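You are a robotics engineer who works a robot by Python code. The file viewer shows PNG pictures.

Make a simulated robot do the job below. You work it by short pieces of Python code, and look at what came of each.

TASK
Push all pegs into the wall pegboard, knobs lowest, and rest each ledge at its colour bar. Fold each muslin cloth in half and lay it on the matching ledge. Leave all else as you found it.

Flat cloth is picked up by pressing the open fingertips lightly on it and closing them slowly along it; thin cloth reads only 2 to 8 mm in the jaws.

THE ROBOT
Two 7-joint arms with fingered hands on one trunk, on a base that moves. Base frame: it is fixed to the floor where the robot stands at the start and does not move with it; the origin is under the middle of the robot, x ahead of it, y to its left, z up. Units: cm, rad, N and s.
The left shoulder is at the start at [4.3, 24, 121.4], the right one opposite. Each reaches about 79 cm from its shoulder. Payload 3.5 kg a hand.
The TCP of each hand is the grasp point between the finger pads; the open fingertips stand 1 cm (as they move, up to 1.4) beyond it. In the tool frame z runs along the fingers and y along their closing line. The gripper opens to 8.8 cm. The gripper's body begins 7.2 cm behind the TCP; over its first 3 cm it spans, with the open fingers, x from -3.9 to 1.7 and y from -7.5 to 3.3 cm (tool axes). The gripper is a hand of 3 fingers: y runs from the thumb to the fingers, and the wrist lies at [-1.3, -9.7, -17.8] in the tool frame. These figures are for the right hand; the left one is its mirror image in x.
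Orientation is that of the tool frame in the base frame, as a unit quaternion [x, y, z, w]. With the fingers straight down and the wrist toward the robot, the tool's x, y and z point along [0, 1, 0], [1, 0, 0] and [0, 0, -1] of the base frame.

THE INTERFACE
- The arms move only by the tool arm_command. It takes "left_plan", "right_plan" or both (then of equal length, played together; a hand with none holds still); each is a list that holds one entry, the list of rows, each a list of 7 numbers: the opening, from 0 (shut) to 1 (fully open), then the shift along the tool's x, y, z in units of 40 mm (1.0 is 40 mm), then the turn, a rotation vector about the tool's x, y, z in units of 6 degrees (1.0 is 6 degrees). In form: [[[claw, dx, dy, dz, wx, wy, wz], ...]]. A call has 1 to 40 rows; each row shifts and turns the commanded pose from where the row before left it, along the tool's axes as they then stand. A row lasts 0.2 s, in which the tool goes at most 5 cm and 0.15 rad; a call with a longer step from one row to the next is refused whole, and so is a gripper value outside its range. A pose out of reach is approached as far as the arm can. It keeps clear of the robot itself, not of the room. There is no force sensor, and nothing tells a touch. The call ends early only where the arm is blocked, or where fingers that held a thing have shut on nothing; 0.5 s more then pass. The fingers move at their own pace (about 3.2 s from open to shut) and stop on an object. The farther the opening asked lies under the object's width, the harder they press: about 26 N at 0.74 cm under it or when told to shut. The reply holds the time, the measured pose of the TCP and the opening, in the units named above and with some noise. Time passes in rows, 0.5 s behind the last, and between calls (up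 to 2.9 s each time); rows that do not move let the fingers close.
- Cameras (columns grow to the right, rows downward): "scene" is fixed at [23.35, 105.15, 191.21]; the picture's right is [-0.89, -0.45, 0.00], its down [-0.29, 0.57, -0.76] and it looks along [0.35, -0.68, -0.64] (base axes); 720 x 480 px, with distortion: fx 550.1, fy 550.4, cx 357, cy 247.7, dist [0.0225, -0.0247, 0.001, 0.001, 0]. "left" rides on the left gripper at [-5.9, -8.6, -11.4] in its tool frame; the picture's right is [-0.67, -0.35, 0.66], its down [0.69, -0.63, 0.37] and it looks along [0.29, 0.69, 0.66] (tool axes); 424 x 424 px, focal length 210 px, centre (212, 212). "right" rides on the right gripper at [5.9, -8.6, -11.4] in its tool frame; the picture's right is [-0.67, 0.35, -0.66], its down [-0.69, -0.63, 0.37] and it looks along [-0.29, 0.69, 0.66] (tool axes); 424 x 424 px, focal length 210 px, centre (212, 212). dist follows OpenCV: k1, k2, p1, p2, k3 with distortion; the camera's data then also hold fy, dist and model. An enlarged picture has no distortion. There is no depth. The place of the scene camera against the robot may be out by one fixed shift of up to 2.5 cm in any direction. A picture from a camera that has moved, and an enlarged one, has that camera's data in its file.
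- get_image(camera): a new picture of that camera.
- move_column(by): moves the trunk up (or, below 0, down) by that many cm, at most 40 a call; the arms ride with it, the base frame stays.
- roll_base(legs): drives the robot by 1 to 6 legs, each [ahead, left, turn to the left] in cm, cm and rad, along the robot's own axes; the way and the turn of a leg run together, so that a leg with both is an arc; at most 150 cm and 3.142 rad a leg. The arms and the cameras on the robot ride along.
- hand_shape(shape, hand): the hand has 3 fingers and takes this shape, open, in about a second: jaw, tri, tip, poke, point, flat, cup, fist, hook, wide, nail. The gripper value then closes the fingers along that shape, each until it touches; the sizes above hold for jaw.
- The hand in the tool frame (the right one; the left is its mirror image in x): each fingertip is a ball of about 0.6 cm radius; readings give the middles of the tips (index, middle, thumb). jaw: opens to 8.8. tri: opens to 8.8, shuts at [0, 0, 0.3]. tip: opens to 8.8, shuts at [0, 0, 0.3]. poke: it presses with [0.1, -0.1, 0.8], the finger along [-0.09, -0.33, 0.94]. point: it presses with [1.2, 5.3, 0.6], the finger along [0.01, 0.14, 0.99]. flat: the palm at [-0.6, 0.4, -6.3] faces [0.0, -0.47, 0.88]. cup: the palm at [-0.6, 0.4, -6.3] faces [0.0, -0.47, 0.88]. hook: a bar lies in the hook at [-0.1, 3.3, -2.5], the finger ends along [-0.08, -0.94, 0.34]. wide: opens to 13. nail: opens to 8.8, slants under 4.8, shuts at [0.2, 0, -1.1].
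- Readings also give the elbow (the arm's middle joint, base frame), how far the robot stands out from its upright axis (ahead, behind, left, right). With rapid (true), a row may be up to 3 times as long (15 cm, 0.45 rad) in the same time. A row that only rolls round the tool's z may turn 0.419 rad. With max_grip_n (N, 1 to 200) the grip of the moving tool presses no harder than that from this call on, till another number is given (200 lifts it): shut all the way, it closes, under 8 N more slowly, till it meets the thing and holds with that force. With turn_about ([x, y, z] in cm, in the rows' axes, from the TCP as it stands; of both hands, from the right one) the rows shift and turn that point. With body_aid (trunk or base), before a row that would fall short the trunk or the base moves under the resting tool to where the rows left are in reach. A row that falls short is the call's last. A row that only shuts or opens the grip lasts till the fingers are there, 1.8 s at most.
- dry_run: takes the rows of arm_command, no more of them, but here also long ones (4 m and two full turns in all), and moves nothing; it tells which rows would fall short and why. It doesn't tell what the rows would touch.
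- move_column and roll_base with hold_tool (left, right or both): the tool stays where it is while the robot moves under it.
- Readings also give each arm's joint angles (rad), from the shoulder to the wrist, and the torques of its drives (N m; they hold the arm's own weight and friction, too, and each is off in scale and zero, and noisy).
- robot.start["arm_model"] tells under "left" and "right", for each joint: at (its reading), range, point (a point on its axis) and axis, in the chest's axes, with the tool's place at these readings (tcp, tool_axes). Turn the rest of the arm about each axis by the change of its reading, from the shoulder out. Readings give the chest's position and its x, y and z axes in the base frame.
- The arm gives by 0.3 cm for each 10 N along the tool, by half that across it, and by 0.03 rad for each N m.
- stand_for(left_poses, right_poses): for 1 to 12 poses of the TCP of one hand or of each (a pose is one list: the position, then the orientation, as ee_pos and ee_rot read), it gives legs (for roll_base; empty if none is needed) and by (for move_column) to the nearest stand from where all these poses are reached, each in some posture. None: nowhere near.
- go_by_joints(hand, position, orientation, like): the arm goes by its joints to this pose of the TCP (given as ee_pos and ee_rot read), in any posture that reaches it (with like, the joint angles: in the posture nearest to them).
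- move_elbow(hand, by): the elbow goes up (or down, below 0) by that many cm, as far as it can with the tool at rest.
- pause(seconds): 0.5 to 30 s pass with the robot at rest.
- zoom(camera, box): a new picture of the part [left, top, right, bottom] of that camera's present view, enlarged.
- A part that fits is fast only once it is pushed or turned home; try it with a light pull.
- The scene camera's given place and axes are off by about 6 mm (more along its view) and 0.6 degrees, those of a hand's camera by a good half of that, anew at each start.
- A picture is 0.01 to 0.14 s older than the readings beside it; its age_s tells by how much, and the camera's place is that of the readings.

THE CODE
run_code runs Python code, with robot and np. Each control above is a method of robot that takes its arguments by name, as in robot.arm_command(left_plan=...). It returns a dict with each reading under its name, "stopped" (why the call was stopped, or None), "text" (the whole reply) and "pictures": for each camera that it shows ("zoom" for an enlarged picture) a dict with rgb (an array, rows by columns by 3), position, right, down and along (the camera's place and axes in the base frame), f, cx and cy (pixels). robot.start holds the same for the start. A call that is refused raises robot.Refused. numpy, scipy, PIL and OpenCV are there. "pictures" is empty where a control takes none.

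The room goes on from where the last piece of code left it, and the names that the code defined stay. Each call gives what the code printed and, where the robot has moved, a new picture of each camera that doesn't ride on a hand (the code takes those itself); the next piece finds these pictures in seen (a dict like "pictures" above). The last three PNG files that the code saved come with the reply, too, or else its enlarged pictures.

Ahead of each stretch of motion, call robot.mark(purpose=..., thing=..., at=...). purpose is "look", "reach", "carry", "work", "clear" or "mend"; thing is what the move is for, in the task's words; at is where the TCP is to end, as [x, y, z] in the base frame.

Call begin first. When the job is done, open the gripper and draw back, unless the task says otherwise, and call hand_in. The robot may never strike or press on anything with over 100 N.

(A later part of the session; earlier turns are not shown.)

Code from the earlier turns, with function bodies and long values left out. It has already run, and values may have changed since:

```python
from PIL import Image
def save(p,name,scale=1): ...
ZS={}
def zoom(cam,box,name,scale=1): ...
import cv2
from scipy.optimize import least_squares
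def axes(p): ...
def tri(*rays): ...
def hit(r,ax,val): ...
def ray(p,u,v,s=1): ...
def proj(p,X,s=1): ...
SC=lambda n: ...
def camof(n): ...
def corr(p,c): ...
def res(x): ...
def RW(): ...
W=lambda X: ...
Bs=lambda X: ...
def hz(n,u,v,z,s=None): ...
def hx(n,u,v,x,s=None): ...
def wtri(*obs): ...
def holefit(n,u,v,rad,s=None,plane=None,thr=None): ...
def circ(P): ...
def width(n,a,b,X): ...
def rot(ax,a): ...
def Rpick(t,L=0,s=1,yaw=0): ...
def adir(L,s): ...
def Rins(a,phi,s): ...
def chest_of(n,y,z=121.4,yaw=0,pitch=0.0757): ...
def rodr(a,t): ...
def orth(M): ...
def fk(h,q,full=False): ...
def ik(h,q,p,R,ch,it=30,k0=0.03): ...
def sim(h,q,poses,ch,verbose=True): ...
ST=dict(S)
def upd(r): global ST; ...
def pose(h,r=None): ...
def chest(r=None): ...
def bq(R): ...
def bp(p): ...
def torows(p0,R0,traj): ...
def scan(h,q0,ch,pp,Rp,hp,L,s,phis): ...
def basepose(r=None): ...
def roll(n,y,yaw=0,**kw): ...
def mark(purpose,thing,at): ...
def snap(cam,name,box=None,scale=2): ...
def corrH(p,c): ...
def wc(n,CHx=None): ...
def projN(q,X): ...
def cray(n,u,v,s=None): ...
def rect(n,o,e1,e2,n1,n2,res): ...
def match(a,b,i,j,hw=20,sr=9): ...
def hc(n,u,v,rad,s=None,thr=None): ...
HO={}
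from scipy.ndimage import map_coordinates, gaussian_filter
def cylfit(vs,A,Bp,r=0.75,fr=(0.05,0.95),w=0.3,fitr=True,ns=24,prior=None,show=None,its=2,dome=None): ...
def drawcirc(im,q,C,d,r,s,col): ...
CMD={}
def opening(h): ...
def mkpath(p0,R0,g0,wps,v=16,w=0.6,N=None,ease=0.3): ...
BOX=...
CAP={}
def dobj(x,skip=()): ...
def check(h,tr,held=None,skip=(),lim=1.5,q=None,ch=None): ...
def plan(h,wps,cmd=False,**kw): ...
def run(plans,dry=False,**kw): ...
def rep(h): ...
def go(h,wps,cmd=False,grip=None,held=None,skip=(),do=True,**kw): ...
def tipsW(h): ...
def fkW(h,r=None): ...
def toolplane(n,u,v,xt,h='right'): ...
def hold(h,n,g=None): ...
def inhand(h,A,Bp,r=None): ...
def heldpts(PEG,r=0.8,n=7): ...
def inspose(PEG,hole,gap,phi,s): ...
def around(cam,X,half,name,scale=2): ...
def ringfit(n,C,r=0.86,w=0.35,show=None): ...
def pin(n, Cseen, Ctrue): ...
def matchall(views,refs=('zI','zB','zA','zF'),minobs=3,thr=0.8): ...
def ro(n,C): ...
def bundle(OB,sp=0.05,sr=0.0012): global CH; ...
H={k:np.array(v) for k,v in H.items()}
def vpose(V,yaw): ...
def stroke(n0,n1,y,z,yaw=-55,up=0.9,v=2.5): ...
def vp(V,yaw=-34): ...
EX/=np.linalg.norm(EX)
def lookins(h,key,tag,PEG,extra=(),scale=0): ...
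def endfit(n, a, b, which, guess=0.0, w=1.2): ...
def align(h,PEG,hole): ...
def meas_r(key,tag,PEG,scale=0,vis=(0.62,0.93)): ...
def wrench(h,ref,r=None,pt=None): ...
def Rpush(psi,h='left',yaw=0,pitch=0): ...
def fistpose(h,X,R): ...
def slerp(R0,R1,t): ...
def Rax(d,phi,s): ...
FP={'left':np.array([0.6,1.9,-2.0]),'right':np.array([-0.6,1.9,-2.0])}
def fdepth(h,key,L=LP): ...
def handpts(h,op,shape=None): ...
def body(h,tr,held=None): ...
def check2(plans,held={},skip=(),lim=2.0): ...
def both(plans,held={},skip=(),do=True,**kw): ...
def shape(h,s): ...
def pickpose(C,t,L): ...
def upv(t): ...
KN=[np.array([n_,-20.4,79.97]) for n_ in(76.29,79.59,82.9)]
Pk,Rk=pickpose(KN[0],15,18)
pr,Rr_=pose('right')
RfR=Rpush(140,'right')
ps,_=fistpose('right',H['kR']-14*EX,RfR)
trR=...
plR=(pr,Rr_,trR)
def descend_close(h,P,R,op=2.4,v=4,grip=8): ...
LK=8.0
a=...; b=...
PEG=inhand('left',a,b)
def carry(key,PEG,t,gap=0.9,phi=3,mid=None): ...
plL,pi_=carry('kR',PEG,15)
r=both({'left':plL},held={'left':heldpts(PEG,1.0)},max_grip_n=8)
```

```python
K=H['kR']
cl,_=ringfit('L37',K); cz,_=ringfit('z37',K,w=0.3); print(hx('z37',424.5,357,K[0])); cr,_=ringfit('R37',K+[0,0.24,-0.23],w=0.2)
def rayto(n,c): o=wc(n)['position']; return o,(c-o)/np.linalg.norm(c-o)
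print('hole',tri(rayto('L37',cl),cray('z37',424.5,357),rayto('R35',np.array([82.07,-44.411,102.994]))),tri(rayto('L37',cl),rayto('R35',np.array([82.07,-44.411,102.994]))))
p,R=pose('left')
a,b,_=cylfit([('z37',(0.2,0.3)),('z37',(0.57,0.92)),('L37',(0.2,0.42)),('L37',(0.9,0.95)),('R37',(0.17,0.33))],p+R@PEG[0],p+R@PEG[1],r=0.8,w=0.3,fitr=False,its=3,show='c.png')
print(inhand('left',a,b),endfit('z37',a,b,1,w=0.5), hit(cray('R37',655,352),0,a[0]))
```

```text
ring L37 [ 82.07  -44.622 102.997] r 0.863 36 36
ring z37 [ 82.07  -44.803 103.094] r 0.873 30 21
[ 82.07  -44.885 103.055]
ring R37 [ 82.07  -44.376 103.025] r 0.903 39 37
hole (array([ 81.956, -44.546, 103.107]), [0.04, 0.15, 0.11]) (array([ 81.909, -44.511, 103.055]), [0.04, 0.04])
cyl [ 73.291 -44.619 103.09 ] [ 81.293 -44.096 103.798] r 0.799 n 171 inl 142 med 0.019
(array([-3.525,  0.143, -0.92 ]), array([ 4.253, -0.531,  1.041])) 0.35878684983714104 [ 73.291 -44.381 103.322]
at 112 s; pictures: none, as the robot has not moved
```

```python
snap('right','R37a',[190,0,424,150],0); snap('right','R37b',[190,300,350,400],0); snap('left','L37a',[212,100,424,312],0); save(ZS['L37_f'],'L37f.png',2); save(ZS['R37_f'],'R37f.png',2)
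```

```text
at 112 s; pictures: L37f.png, R37f.png
```

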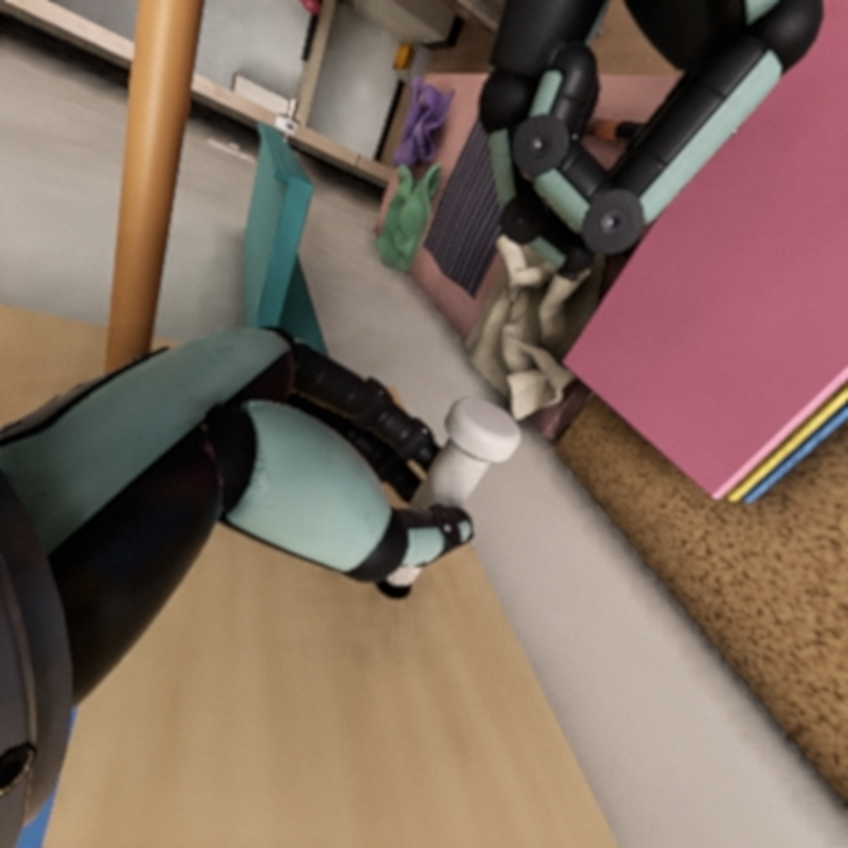

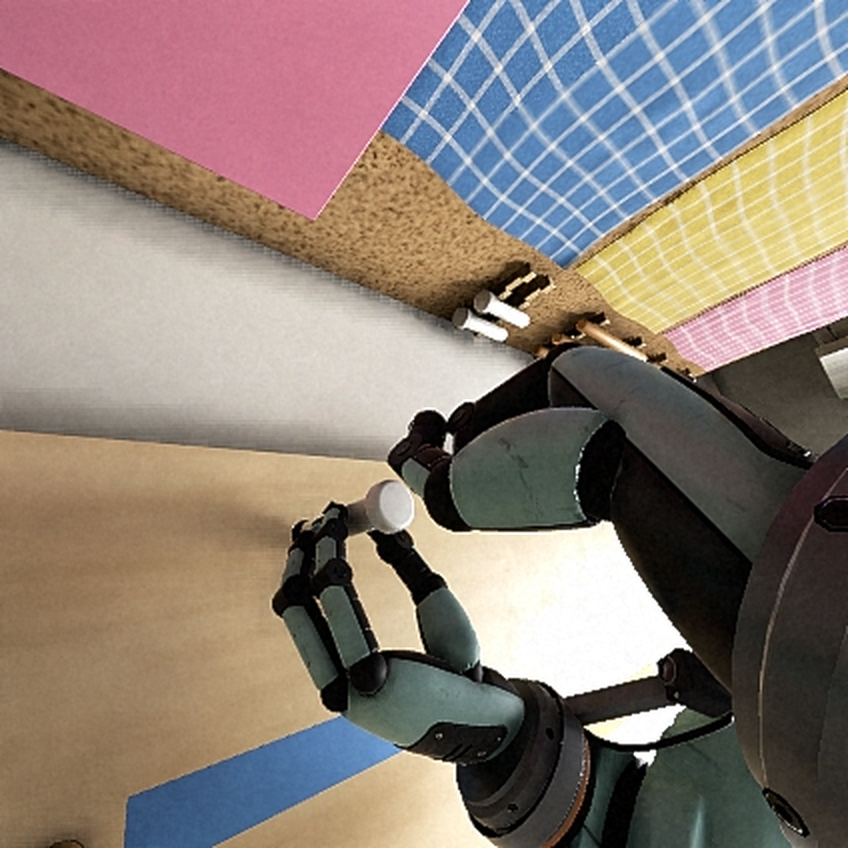

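View /workdir/runs/start0/c.png

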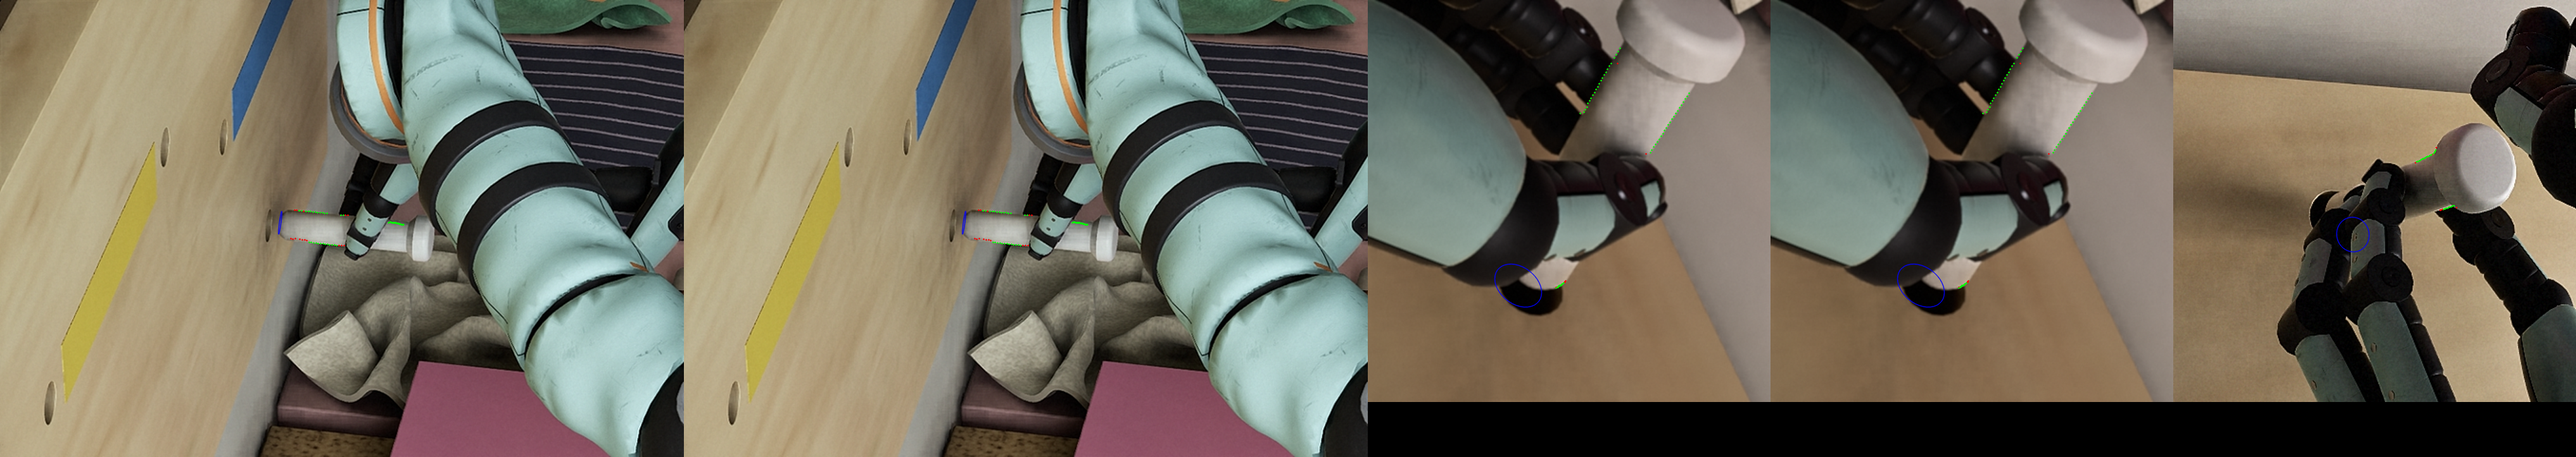

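```python
O=np.array([88,37,78.3]); snap('scene','zT',[300,170,470,300],0)
OBS2=matchall(['R35','R37a','R37_f','L35_f','L36_f','L37_f','R8','R10','L0','R0','rA','L1','R1','r1a','lA'],minobs=3)
def ro(n,C,w=0.35): c,_=ringfit(n,C,w=w); return (n,*projN(wc(n),c))
HO['kR']=HO['kR'][:2]+[('z37',424.5/1.5,357/1.5),ro('L37',K),ro('R35',K)]
HO['bL']=[('z37',353/1.5,217/1.5),('R35',455/2,697/2)]
HO['yR']+=[('z37',261/1.5,233/1.5),('R35',570/2,740/2)]
HO['yL']+=[('z37',79/1.5,637/1.5),('R35',661.5/2,672/2)]
HO['rc1']=[('L35',565/2,510/2),('z35',616/1.5,366/1.5),('rE',407/2,642/2),('L36',546/2,518/2)]
HO['lc']=[('R9',330,60),('z9',435/1.5,412/1.5),('R37_f',316/2,219/2),('L37_f',713/2,496/2)]
X=bundle(list(HO.values())+OBS2,sp=0.06,sr=0.0015)
for k,v in zip(HO,X): print(k,v)
```

```text
162 {'R35': 61, 'R37a': 105, 'R37_f': 86, 'L35_f': 8, 'L36_f': 7, 'L37_f': 0, 'R8': 125, 'R10': 110, 'L0': 104, 'R0': 80, 'rA': 78, 'L1': 48, 'R1': 34, 'r1a': 28, 'lA': 64}
ring L37 [ 82.07  -44.622 102.997] r 0.863 36 36
ring R35 [ 82.07  -44.411 102.994] r 0.846 72 66
7 {'scene': array([ 0.051,  1.068, -0.169,  1.506, -3.1  ,  3.32 ]), 'left': array([ 0.144,  0.267,  0.424,  1.182, -0.375, -5.435]), 'right': array([-0.125, -0.074, -0.19 ,  1.998,  2.614,  1.234])} med 0.0045549665132765755
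left [38, 13, 111] [ 0.018 -0.011  0.003] [-0.427 -0.347  0.004]
left [61, 2, 111] [ 0.031 -0.001  0.005] [-0.056 -0.135 -0.095]
left [71, -9, 87] [-0.005  0.019  0.002] [0.285 0.027 0.505]
left [71, -9, 89] [ 0.003  0.012 -0.01 ] [ 0.149 -0.079 -0.049]
left [75, -14, 112] [-0.037 -0.004  0.026] [ 0.155  0.5   -0.854]
right [36, -7, 107] [ 0.018 -0.006 -0.045] [-0.305  0.047 -0.316]
right [65, -18, 107] [-0.013 -0.016 -0.008] [ 0.228 -0.067  0.273]
right [72, -37, 107] [-0.006  0.004  0.016] [0.23  0.501 0.112]
right [79, -43, 125] [-0.004  0.002  0.   ] [ 0.019  0.048 -0.039]
right [82, -42, 125] [-0.002  0.012  0.026] [ 0.008 -0.294  0.081]
kR [ 82.017 -44.572 103.014]
kM [ 82.149 -13.064 103.038]
pR [ 82.221   8.363 114.093]
bR [ 81.98  -54.589 114.002]
bc [ 82.031 -61.07   98.095]
pL [ 82.322  28.426 114.087]
kL [ 82.263  18.403 103.092]
yL [ 82.213  -3.115 120.025]
yR [ 82.097 -23.111 120.019]
bL [ 82.06  -34.626 113.996]
rc1 [ 74.075 -21.393  79.403]
lc [ 76.441 -45.558  83.918]
at 112 s; pictures: 238_zoom.png
```

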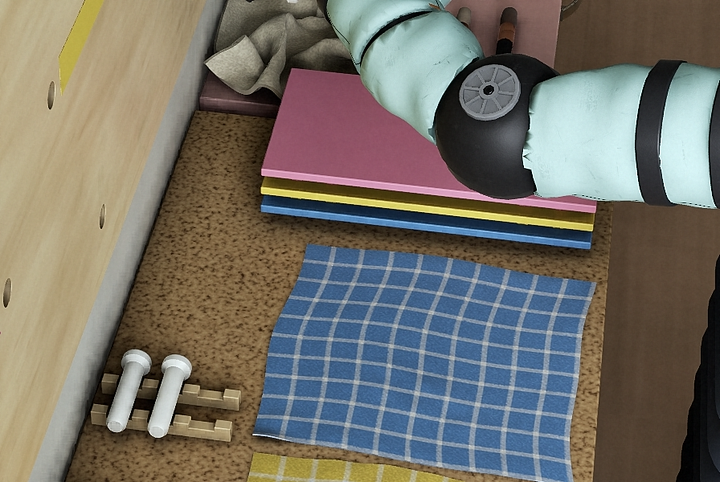

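```python
H={'kR':[82.02,-44.58,103.02],'kM':[82.14,-13.07,103.04],'kL':[82.26,18.41,103.07],'pR':[82.22,8.37,114.07],'pL':[82.31,28.42,114.08],'yL':[82.19,-3.11,120.03],'yR':[82.1,-23.11,120.02],'bL':[82.06,-34.61,114.0],'bR':[81.98,-54.59,114.0]}
H={k:np.array(v) for k,v in H.items()}; ZT=78.0; BOX['table']=([46,-61.5,74],[86,35,ZT]); BOX['stack']=([47.4,-61.5,78.1],[76.5,-45.5,84.0]); CAP['bR']=(H['bR']-16.3*EX,H['bR'],0.8)
from scipy.spatial import ConvexHull
PROF={'knob':[[(0,0.56),(0.35,0.8),(6.8,0.8)],[(6.8,0.8),(7.1,1.25),(7.75,1.25),(8.0,1.0)]],'peg':[[(0,0.56),(0.35,0.8),(19.3,0.8),(19.5,0.62)]]}
def isobj(kind,c):
    c=np.asarray(c,float)
    if kind=='knob': return (c.min(-1)>45)&(c[...,1]<c[...,0]*1.06)&(c[...,2]>c[...,0]*0.72)
    return (c[...,0]>45)&(c[...,0]>c[...,1]*1.2)&(c[...,2]<c[...,0]*0.72)
def outfit(kind,vs,tip,d,pinch=None,w=(0.4,0.25,0.15,0.1),show='c.png',sd=0.06,sp=0.6,board=None):
    tip=np.array(tip,float); d=np.array(d,float)/np.linalg.norm(d); tip0=tip.copy(); d0=d.copy()
    for ww in w:
        e1=np.cross(d,[0,0,1.]); e1/=np.linalg.norm(e1); e2=np.cross(d,e1); D=[]; t=np.linspace(0,2*np.pi,72,endpoint=False)
        for n in vs:
            q=wc(n); im=gaussian_filter(q['rgb'].astype(float),(0.9,0.9,0)); hulls=[]
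            for part in PROF[kind]:
                Lc=np.concatenate([np.c_[np.full(72,-s),r*np.cos(t),r*np.sin(t)] for s,r in part]); X=tip+Lc@np.array([d,e1,e2]); uv=projN(q,X); hv=ConvexHull(uv).vertices; hulls.append((Lc[hv],X[hv],uv[hv]))
            for hi,(Lc,X,uv) in enumerate(hulls):
                sc=q['f']/((X.mean(0)-q['position'])@q['along'])
                for i in range(len(Lc)):
                    j=(i+1)%len(Lc); e=uv[j]-uv[i]; ln=np.linalg.norm(e)
                    if ln<1e-6: continue
                    nn=np.array([e[1],-e[0]])/ln; m=max(1,int(np.linalg.norm(X[j]-X[i])/0.15)); wt=min(1,np.linalg.norm(X[j]-X[i])/0.12)
                    for f_ in (np.arange(m)+0.5)/m:
                        l=Lc[i]+(Lc[j]-Lc[i])*f_; x=X[i]+(X[j]-X[i])*f_; u=projN(q,x); sc=q['f']/((x-q['position'])@q['along'])
                        if board is not None and x[0]>board-0.05: continue
                        if any(cv2.pointPolygonTest(h[2].astype(np.float32),(float(u[0]),float(u[1])),True)>-0.05*sc for k,h in enumerate(hulls) if k!=hi): continue
                        ss=np.linspace(-ww-0.12,ww+0.12,61); P=u+ss[:,None]*sc*nn-0.5
                        if P.min()<2 or P[:,0].max()>im.shape[1]-3 or P[:,1].max()>im.shape[0]-3: continue
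                        pr=np.stack([map_coordinates(im[...,c],[P[:,1],P[:,0]],order=1) for c in range(3)],1); g=gaussian_filter(np.linalg.norm(np.gradient(pr,axis=0),axis=1),1.0)
                        st=max(2,int(0.1/(ss[1]-ss[0]))); ok=np.zeros(61,bool); ok[st:61-st]=isobj(kind,pr[:61-2*st])&(np.linalg.norm(pr[2*st:]-pr[:61-2*st],axis=1)>14); ok[1:-1]&=(g[1:-1]>=g[:-2])&(g[1:-1]>=g[2:]); ok&=np.abs(ss)<=ww
                        if not ok.any(): continue
                        k=np.argmax(g*ok); kk=k+0.5*(g[k-1]-g[k+1])/(g[k-1]-2*g[k]+g[k+1]-1e-9); D.append((n,l,u+np.interp(kk,range(61),ss)*sc*nn,nn,sc,wt))
        Q={n:wc(n) for n in vs}; G={n:[np.array([x[k] for x in D if x[0]==n]) for k in range(1,6)] for n in vs if any(x[0]==n for x in D)}
        def f(x,raw=False):
            dd=d+x[3]*e1+x[4]*e2; dd/=np.linalg.norm(dd); a1=np.cross(e2,dd); a1/=np.linalg.norm(a1); a2=np.cross(dd,a1); T=tip+x[:3]; r=[]
            for k,(n,(l,u,nn,sc,wt)) in enumerate(G.items()): r.append((((projN(Q[n],T+l@np.array([dd,a1,a2]))-u)*nn).sum(1)/sc+x[5])/0.025)
            r=np.concatenate(r)
            if raw: return r
            r=np.sign(r)*np.sqrt(np.log1p(r*r))*np.sqrt(np.concatenate([g[4] for g in G.values()]))*0.6
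            pr=[(T-tip0)/sp,(dd-d0)/sd,[x[5]/0.02]]
            if pinch is not None: pr.append([(pinch[0]-T-dd*((pinch[0]-T)@dd))@pinch[1]/0.07])
            return np.concatenate([r]+pr)
        s=least_squares(f,np.zeros(6)+1e-5); x=s.x; r=f(x,True); d=d+x[3]*e1+x[4]*e2; d/=np.linalg.norm(d); tip=tip+x[:3]
    C=np.linalg.inv(s.jac.T@s.jac); print('fit',kind,'tip',tip,'dir',d,'sd',np.sqrt(np.diag(C))[:3].round(2),{n:len(g[0]) for n,g in G.items()},'inl %.2f'%np.mean(np.abs(r)<2))
    if show:
        ims=[]; k0=0
        for n,g in G.items():
            q=Q[n]; im=cv2.resize(q['rgb'],None,fx=1.5,fy=1.5,interpolation=cv2.INTER_CUBIC)
            for u,e in zip(g[1],r[k0:k0+len(g[1])]): cv2.circle(im,tuple(int(c*1.5) for c in u),1,(0,255,0) if abs(e)<2 else (255,0,0),-1)
            k0+=len(g[1]); drawcirc(im,q,tip,d,0.56,1.5,(0,0,255))
            if im.shape[1]>800: c=int(np.clip(g[1][:,0].mean()*1.5,350,im.shape[1]-350)); im=im[40:676,c-350:c+350]
            ims.append(im)
        Image.fromarray(np.concatenate([i[:636] for i in ims],1)).save(show)
    return tip,d
def pinchof(h):
    T=tipsW(h); p,R=pose(h); return (T[2]+0.64*T[0]+0.36*T[1])/2,R[:,1]
p,R=pose('left'); K=H['kR']
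tip,d=outfit('knob',['z37','L37','R37'],p+R@PEG[1]+[0,0,-0.2],R@(PEG[1]-PEG[0]),pinchof('left'))
ringfit('L37',K); ringfit('R37',K,w=0.2); print(hx('z37',424.5,357,K[0])); print('offset',tip-K,inhand('left',tip-8*d,tip))
```

```text
fit knob tip [ 81.291 -44.444 103.227] dir [1.    0.003 0.002] sd [0.01 0.02 0.02] {'z37': 134, 'L37': 92, 'R37': 70} inl 0.74
ring L37 [ 82.02  -44.537 102.962] r 0.854 36 36
ring R37 [ 82.02  -44.528 103.04 ] r 0.894 39 37
[ 82.02  -44.644 102.974]
offset [-0.729  0.136  0.207] (array([-3.486, -0.004, -1.041]), array([ 4.063, -0.214,  1.599]))
at 112 s; pictures: c.png
```

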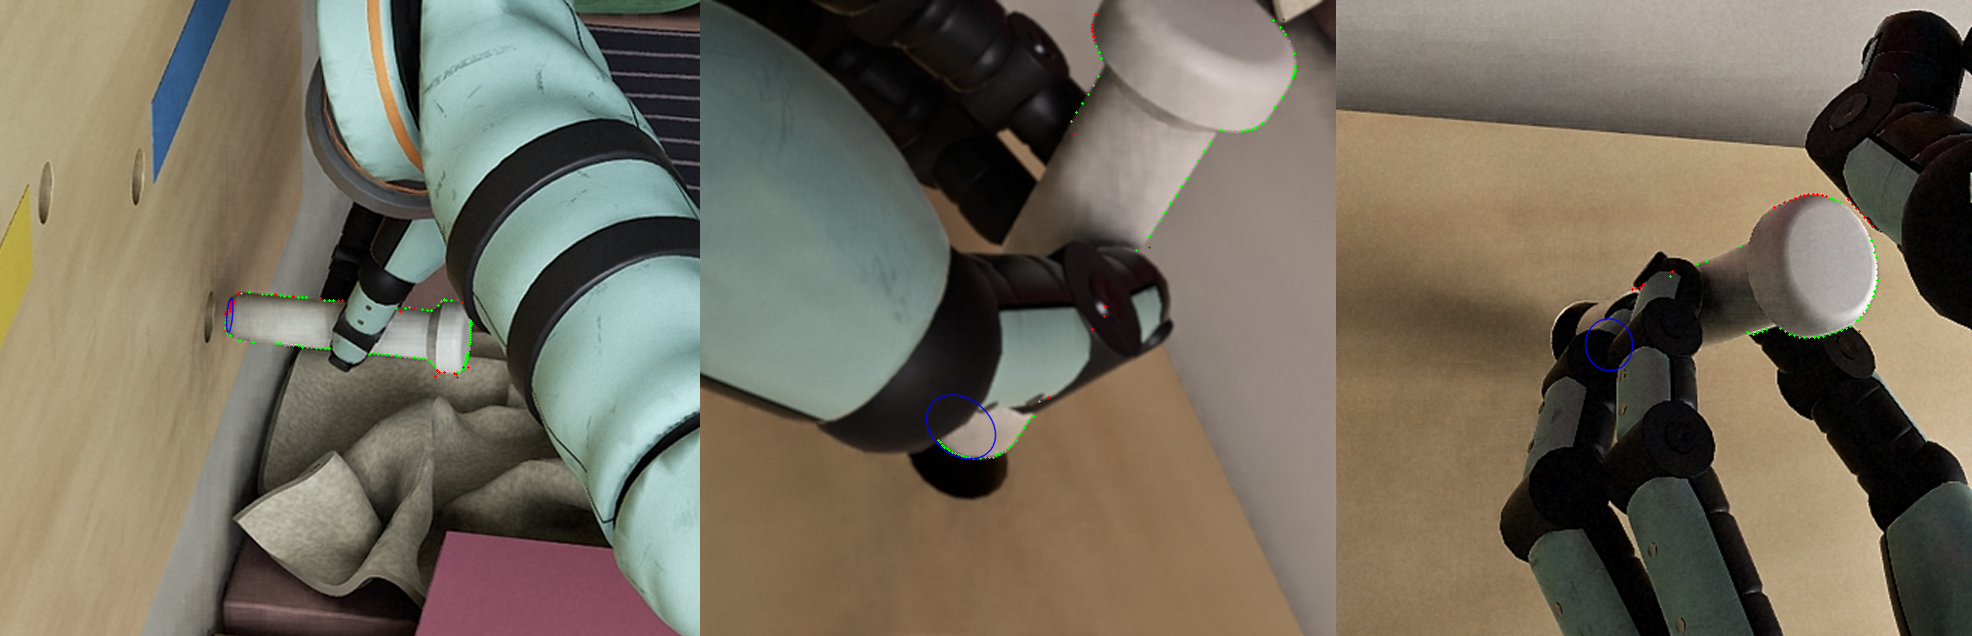

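View /workdir/runs/start0/c.png

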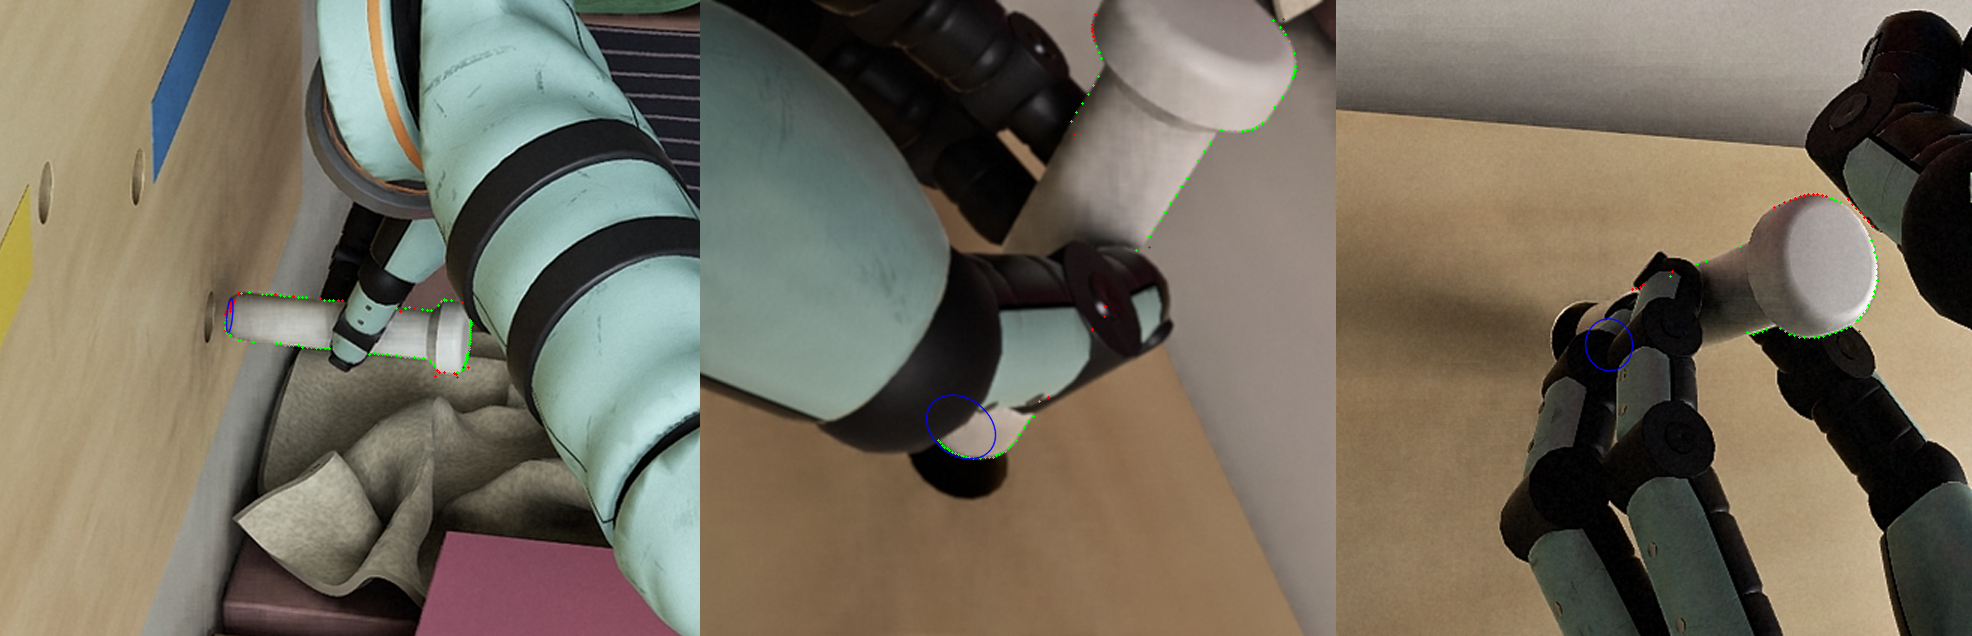

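```python
print('right pip',toolplane('L37_f',612,222,-1.75,'right'),'dip',toolplane('L37_f',541,147,-1.66,'right'),ST['right_fingertips'])
PEG=inhand('left',tip-8*d,tip); K=np.array([82.02,-44.56,103.0])
def seat(PEG,K,L,Rf_,depth=0.32,gap=0.5):
    ph,Rh=align('left',PEG,K)
    plL=plan('left',[(ph-0.35*EX,Rh,0,1.5),(ph+depth*EX,Rh,0,1.2)],w=0.15)
    pc,_=fistpose('right',K+(depth-L)*EX,Rf_); p0,R0_=pose('right')
    plR=plan('right',[(pc-(gap+1.2)*EX,Rf_,8.8,8),(pc-gap*EX,Rf_,8.8,4)])
    return {'left':plL,'right':plR},pc
pls,pc=seat(PEG,K,LK,RfR)
mark('work','first knob',pls['left'][2][-1][0])
REFL=dict(ST)
r=both(pls,held={'left':heldpts(PEG,0.8)},max_grip_n=8)
def lookk(key,tag,off=3.5,half=60,scale=False):
    K=H[key]
    around('left',K-[off-0.5,0,0],half,'L'+tag,2 if scale else 0); around('right',K-[off,0,0],half,'R'+tag,2 if scale else 0); around('scene',K-[off+0.5,0,0],40,'z'+tag,1.5 if scale else 0); return ['z'+tag,'L'+tag,'R'+tag]
vs=lookk('kR','38'); p,R=pose('left')
tip,d=outfit('knob',vs,p+R@PEG[1],R@(PEG[1]-PEG[0]),pinchof('left'),board=K[0]); print('offset',tip-K,wrench('left',REFL))
pr,Rr_=pose('right'); print('fist',pr+Rr_@FP['right']-(tip-8*d)); save(ZS['L38_f'],'L38f.png',2)
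```

```text
right pip [-1.75   1.906 -2.618] dip [-1.66  -0.335 -3.294] [[0.48, -0.43, -4.87], [-0.82, -0.6, -4.77], [1.55, 1.47, -1.59]]
left rows 6 ikerr 0.00 step 0.03 q [ 1.43  0.11 -0.85  0.91  1.62 -1.19 -0.49] elb [ 55. -13. 116.] near: {('held', 'board'): (-0.77, 5)}
right rows 6 ikerr 0.00 step 0.06 q [ 0.77  1.04 -0.82  2.11  0.67 -0.99 -1.14] elb [ 43. -76. 111.] near: {}
arms: {('held', 'mpip'): (0.1, 5), ('held', 'ipip'): (0.3, 5), ('held', 'thumb'): (0.9, 5), ('held', 'thip'): (1.4, 5), ('held', 'dip'): (1.6, 5), ('idip', 'thip'): (1.7, 5)}
dry: ok
left t 113.9 p [ 77.94 -44.6  103.21] err [-0.03  0.04  0.04] [-0.1 -0.1 -0.1] open 1.37 q [ 1.42  0.11 -0.82  0.93  1.6  -1.21 -0.47] tq [15.62, 2.55, 4.79, 2.33, 0.01, 0.24, -0.02] tips [[-0.53, 1.05, 0.29], [0.95, 1.1, 0.26], [-0.08, -1.28, 0.21]]
right t 113.9 p [ 75.79 -46.19 104.1 ] err [-0.05  0.03  0.03] [ 0.1  0.  -0.1] open 0.0 q [ 0.76  1.04 -0.81  2.13  0.68 -1.01 -1.13] tq [9.72, 5.37, 4.76, 1.59, -0.31, 0.12, 0.02] tips [[0.48, -0.43, -4.87], [-0.82, -0.6, -4.77], [1.55, 1.47, -1.59]]
fit knob tip [ 82.309 -44.504 103.029] dir [1.    0.007 0.004] sd [0.01 0.03 0.02] {'z38': 103, 'L38': 77, 'R38': 20} inl 0.78
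offset [0.289 0.056 0.029] (array([-0.3,  0.5,  0.5]), array([ 0.56, -0.48,  0.18, -0.53,  0.02, -0.03, -0.04]))
fist [-0.521  0.064  0.038]
at 114 s; pictures: scene, c.png, L38f.png
```

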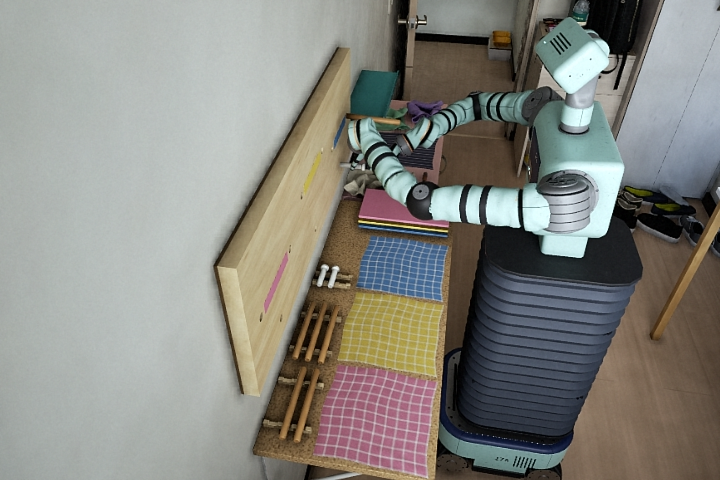

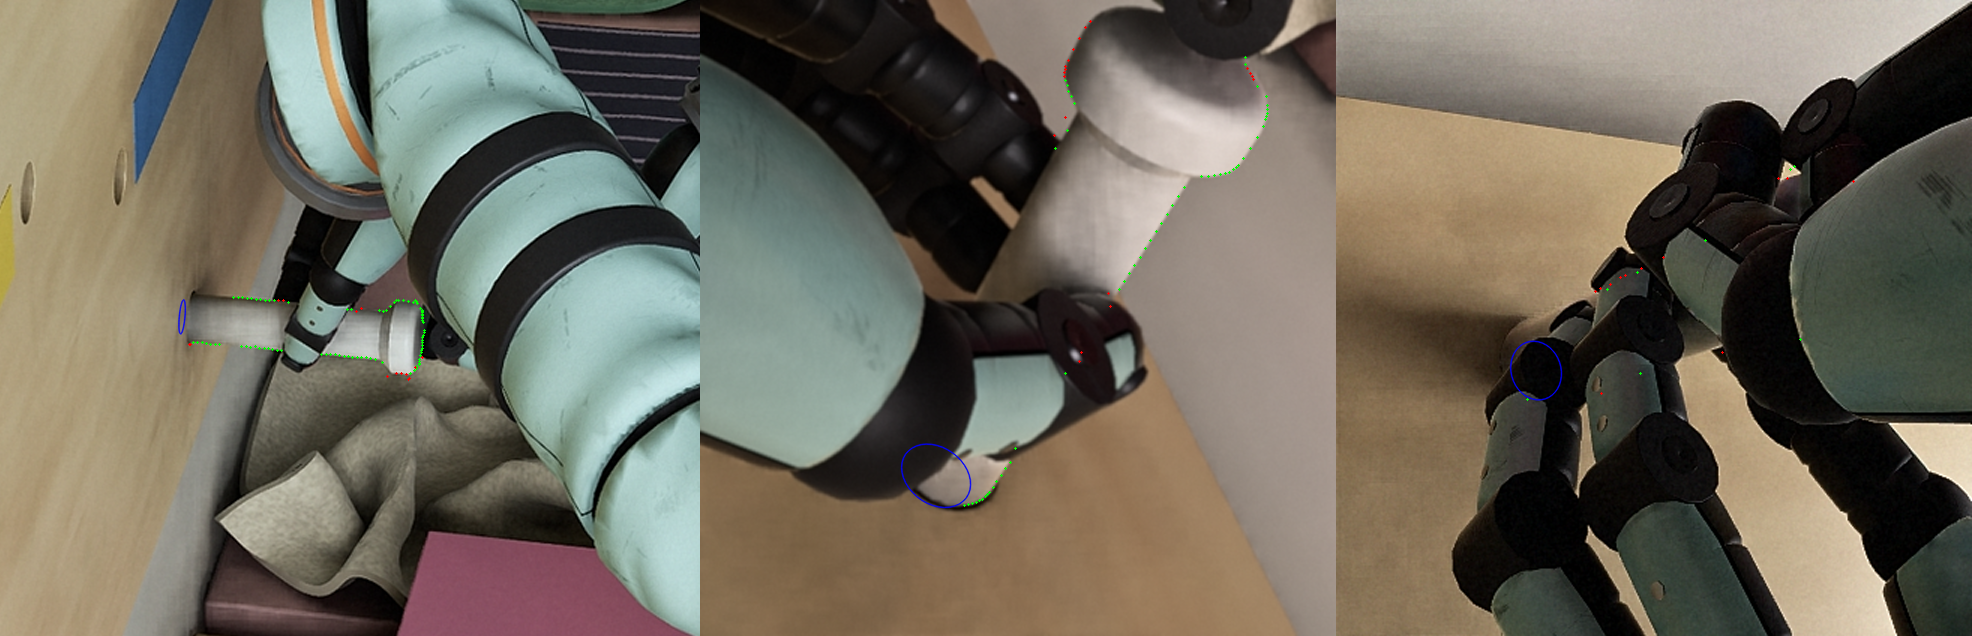

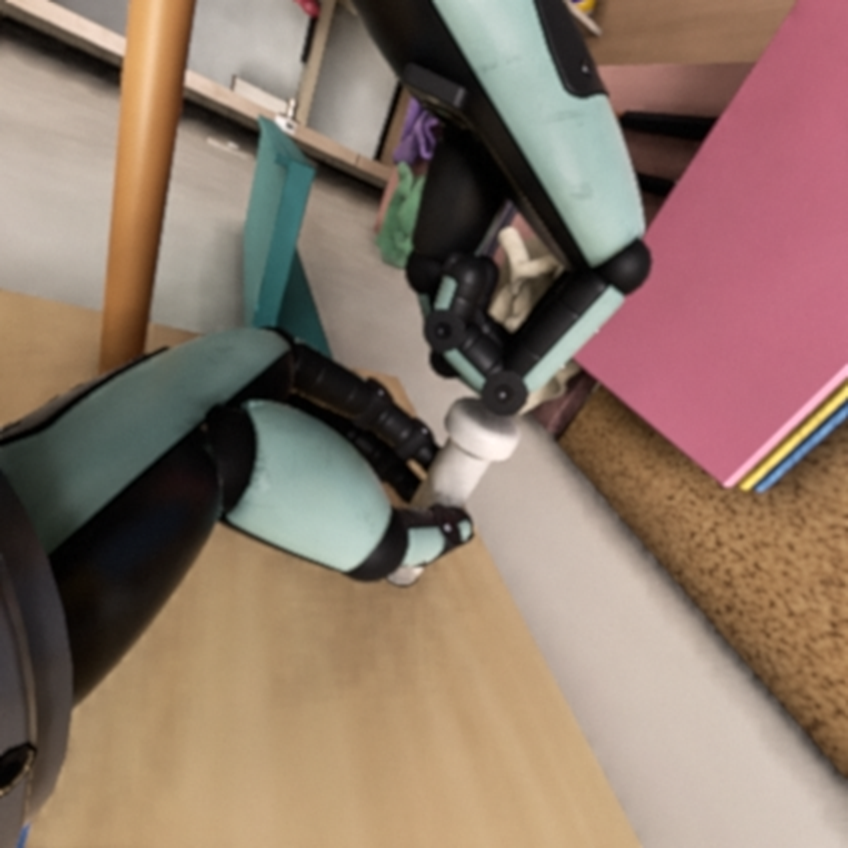

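```python
def pushhome(key,L,pc,depth0=0.32,ride=0.75,lift=5.0,F=1.45):
    pl,Rl=CMD['left']; pr,Rr_=CMD['right']
    def seg(p0,p1,n): return [p0+(p1-p0)*(i+1)/n for i in range(n)]
    a=pc+0.7*EX; b=pc+(0.75+1.0)*EX; c=pc+(3.2-depth0+F)*EX
    PR=seg(pr,a,4)+seg(a,b,4)+[b]*4+seg(b,c,7)
    pl1=pl+ride*EX; up=mkpath(pl1,Rl,2.9/8.8,[(pl1+[0,0,lift],Rl,2.9,9)])
    trL=[(pl,Rl,0.)]*4+[(p,Rl,0.) for p in seg(pl,pl1,4)]+[(pl1,Rl,2.9/8.8)]*3+up
    ref=dict(ST); r=both({'left':(pl,Rl,trL),'right':(pr,Rr_,[(p,Rr_,1.) for p in PR])},held={'left':[]})
    print('F',wrench('right',ref)[0],'depth %.2f'%fdepth('right',key,L)); return r
mark('work','first knob',pc+2.9*EX)
pushhome('kR',LK,pc); CAP['kR']=(H['kR']-4.8*EX,H['kR'],1.25)
around('left',H['kR']-[3,0,0],60,'L39')
```

```text
left rows 16 ikerr 0.00 step 0.03 q [ 1.54  0.13 -0.84  0.85  1.73 -1.25 -0.47] elb [ 55. -13. 120.] near: {}
right rows 19 ikerr 0.00 step 0.03 q [ 0.86  0.98 -0.85  1.92  0.73 -0.89 -1.26] elb [ 45. -74. 111.] near: {('wrist', 'bR'): (-2.32, 18)}
arms: {('idip', 'thip'): (0.4, 10), ('idx', 'thumb'): (1.0, 10), ('ipip', 'thip'): (1.2, 10), ('idx', 'thip'): (1.2, 11), ('idip', 'thumb'): (1.4, 6), ('ipip', 'dip'): (1.4, 7)}
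dry: ok
left t 119.9 p [ 78.68 -44.66 108.13] err [-0.05 -0.02 -0.04] [-0.1 -0.2 -0.1] open 2.77 q [ 1.52  0.1  -0.76  0.82  1.68 -1.28 -0.49] tq [15.79, 2.9, 3.94, 2.47, 0.16, 0.29, -0.07] tips [[-0.54, 2.02, 0.31], [1.07, 1.91, 0.3], [-0.01, -2.04, 0.23]]
right t 119.9 p [ 79.25 -46.04 104.07] err [-1.42  0.19  0.  ] [0.2 0.5 0.9] open 0.0 q [ 0.86  1.   -0.86  1.96  0.74 -0.89 -1.24] tq [16.9, 8.26, 10.1, -4.92, -2.72, -0.6, -0.06] tips [[0.48, -0.43, -4.87], [-0.71, -0.62, -4.96], [1.55, 1.47, -1.59]]
F [25.8 -1.3  2.9] depth 3.20
at 120 s; pictures: scene, L39.png
```

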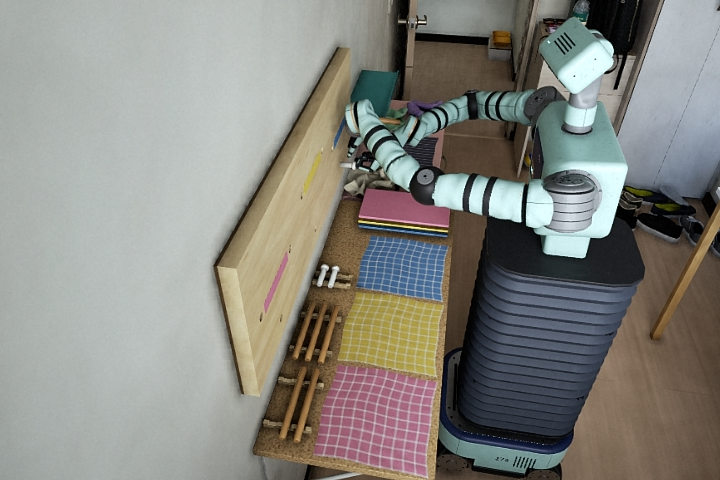

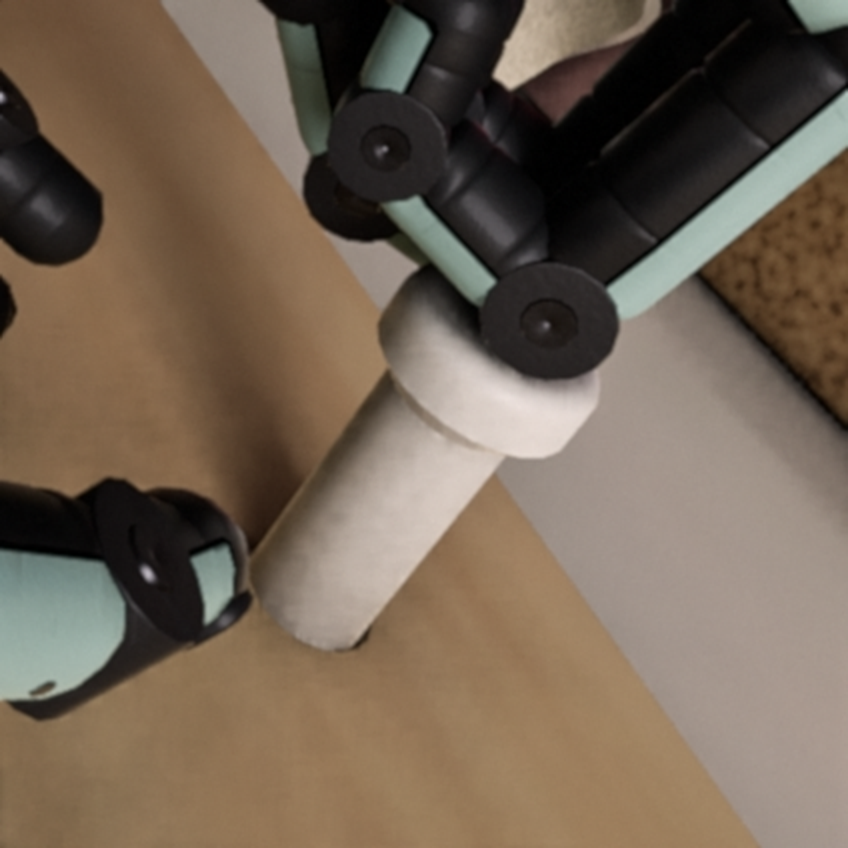

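```python
import io, contextlib, re
def both(plans,held={},skip=(),do=True,ok=(),**kw):
    buf=io.StringIO()
    with contextlib.redirect_stdout(buf): check2(plans,held,skip)
    s=buf.getvalue(); print(s,end='')
    bad=[m for m in re.findall(r"\('(\w+)', '(\w+)'\): \((-?[\d.]+), (\d+)\)",s) if float(m[2])<-0.15 and int(m[3])>1 and (m[0],m[1]) not in ok and not(m[0]=='held' and m[1]=='board')]
    r=run(plans,dry=True)
    if bad: print('NOT RUN',bad); return None
    if do and 'every row' in r['text']: return run(plans,**kw)
for n0 in(79.6,82.9): cylfit(['zI','rE','r1a','l1a','z35'],(n0,-22.8,79.8),(n0,-16.35,79.8),r=0.8,fr=(0.1,0.9),w=0.2,fitr=False)
KN=[np.array([n_,-20.4,79.8]) for n_ in(76.3,79.6,82.9)]; GRIPZ=0.15
Pk,Rk=pickpose(KN[1],15,18); pl0,Rl0=pose('left'); pr,Rr_=CMD['right']
plL=plan('left',[((76,-35,107),slerp(Rl0,Rk,0.2),2.4),((73,-24,93),slerp(Rl0,Rk,0.8),2.4),(Pk+upv(15)*6,Rk,2.4),(Pk+upv(15)*2.5,Rk,2.4,6)])
plR=plan('right',[(pr-4*EX,Rr_,8.8,6),(pr-11*EX+[0,0,0],Rr_,8.8,10)],cmd=True)
mark('reach','second knob',Pk+upv(15)*2.5)
r=both({'left':plL,'right':plR})
if r:
    print(tipsW('left')); around('left',KN[1],70,'L40'); around('scene',KN[1],40,'z40',1.5)
    cylfit([('z40',(0.15,0.9)),('L40',(0.08,0.55))],(79.6,-22.9,79.8),(79.6,-16.15,79.8),r=0.8,w=0.25,fitr=False)
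```

```text
cyl [ 79.586 -22.8    79.749] [ 79.587 -16.35   79.843] r 0.799 n 216 inl 187 med 0.006
cyl [ 82.881 -22.8    79.774] [ 82.903 -16.35   79.787] r 0.796 n 231 inl 213 med 0.009
left rows 19 ikerr 0.00 step 0.25 q [ 0.9   0.31 -1.07  1.24  0.35 -1.51  1.6 ] elb [ 48.  -2. 103.] near: {}
right rows 9 ikerr 0.00 step 0.07 q [ 0.65  1.08 -0.78  2.32  0.62 -1.11 -1.03] elb [ 39. -77. 110.] near: {('wrist', 'bR'): (-2.15, 0), ('thip', 'kR'): (0.84, 0), ('thumb', 'kR'): (0.46, 1), ('ipip', 'kR'): (-0.93, 0), ('mpip', 'kR'): (-1.36, 0), ('dip', 'kR'): (0.31, 0)}
arms: {('idx', 'dip'): (1.8, 0)}
dry: ok
left t 124.8 p [ 78.85 -20.44  82.42] err [-0.07  0.01  0.07] [ 0.1  0.1 -0.2] open 2.41 q [ 0.86  0.31 -1.03  1.29  0.32 -1.54  1.58] tq [11.83, 1.35, 3.95, 3.25, -0.5, -0.06, -0.01] tips [[-0.53, 1.84, 0.34], [0.91, 1.84, 0.3], [-0.03, -1.89, 0.16]]
right t 124.8 p [ 69.65 -46.16 104.1 ] err [-0.02  0.03  0.03] [ 0.1  0.  -0.1] open 0.0 q [ 0.63  1.09 -0.77  2.35  0.62 -1.13 -1.01] tq [8.21, 5.42, 4.34, 1.9, -0.33, 0.08, 0.06] tips [[0.48, -0.43, -4.87], [-0.8, -0.66, -4.98], [1.55, 1.47, -1.59]]
[[ 80.749 -20.845  82.421]
 [ 80.629 -19.488  82.891]
 [ 77.062 -20.411  81.778]]
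cyl [ 79.566 -22.9    79.818] [ 79.585 -16.15   79.847] r 0.804 n 96 inl 90 med 0.005
at 125 s; pictures: scene, L40.png, z40.png
```

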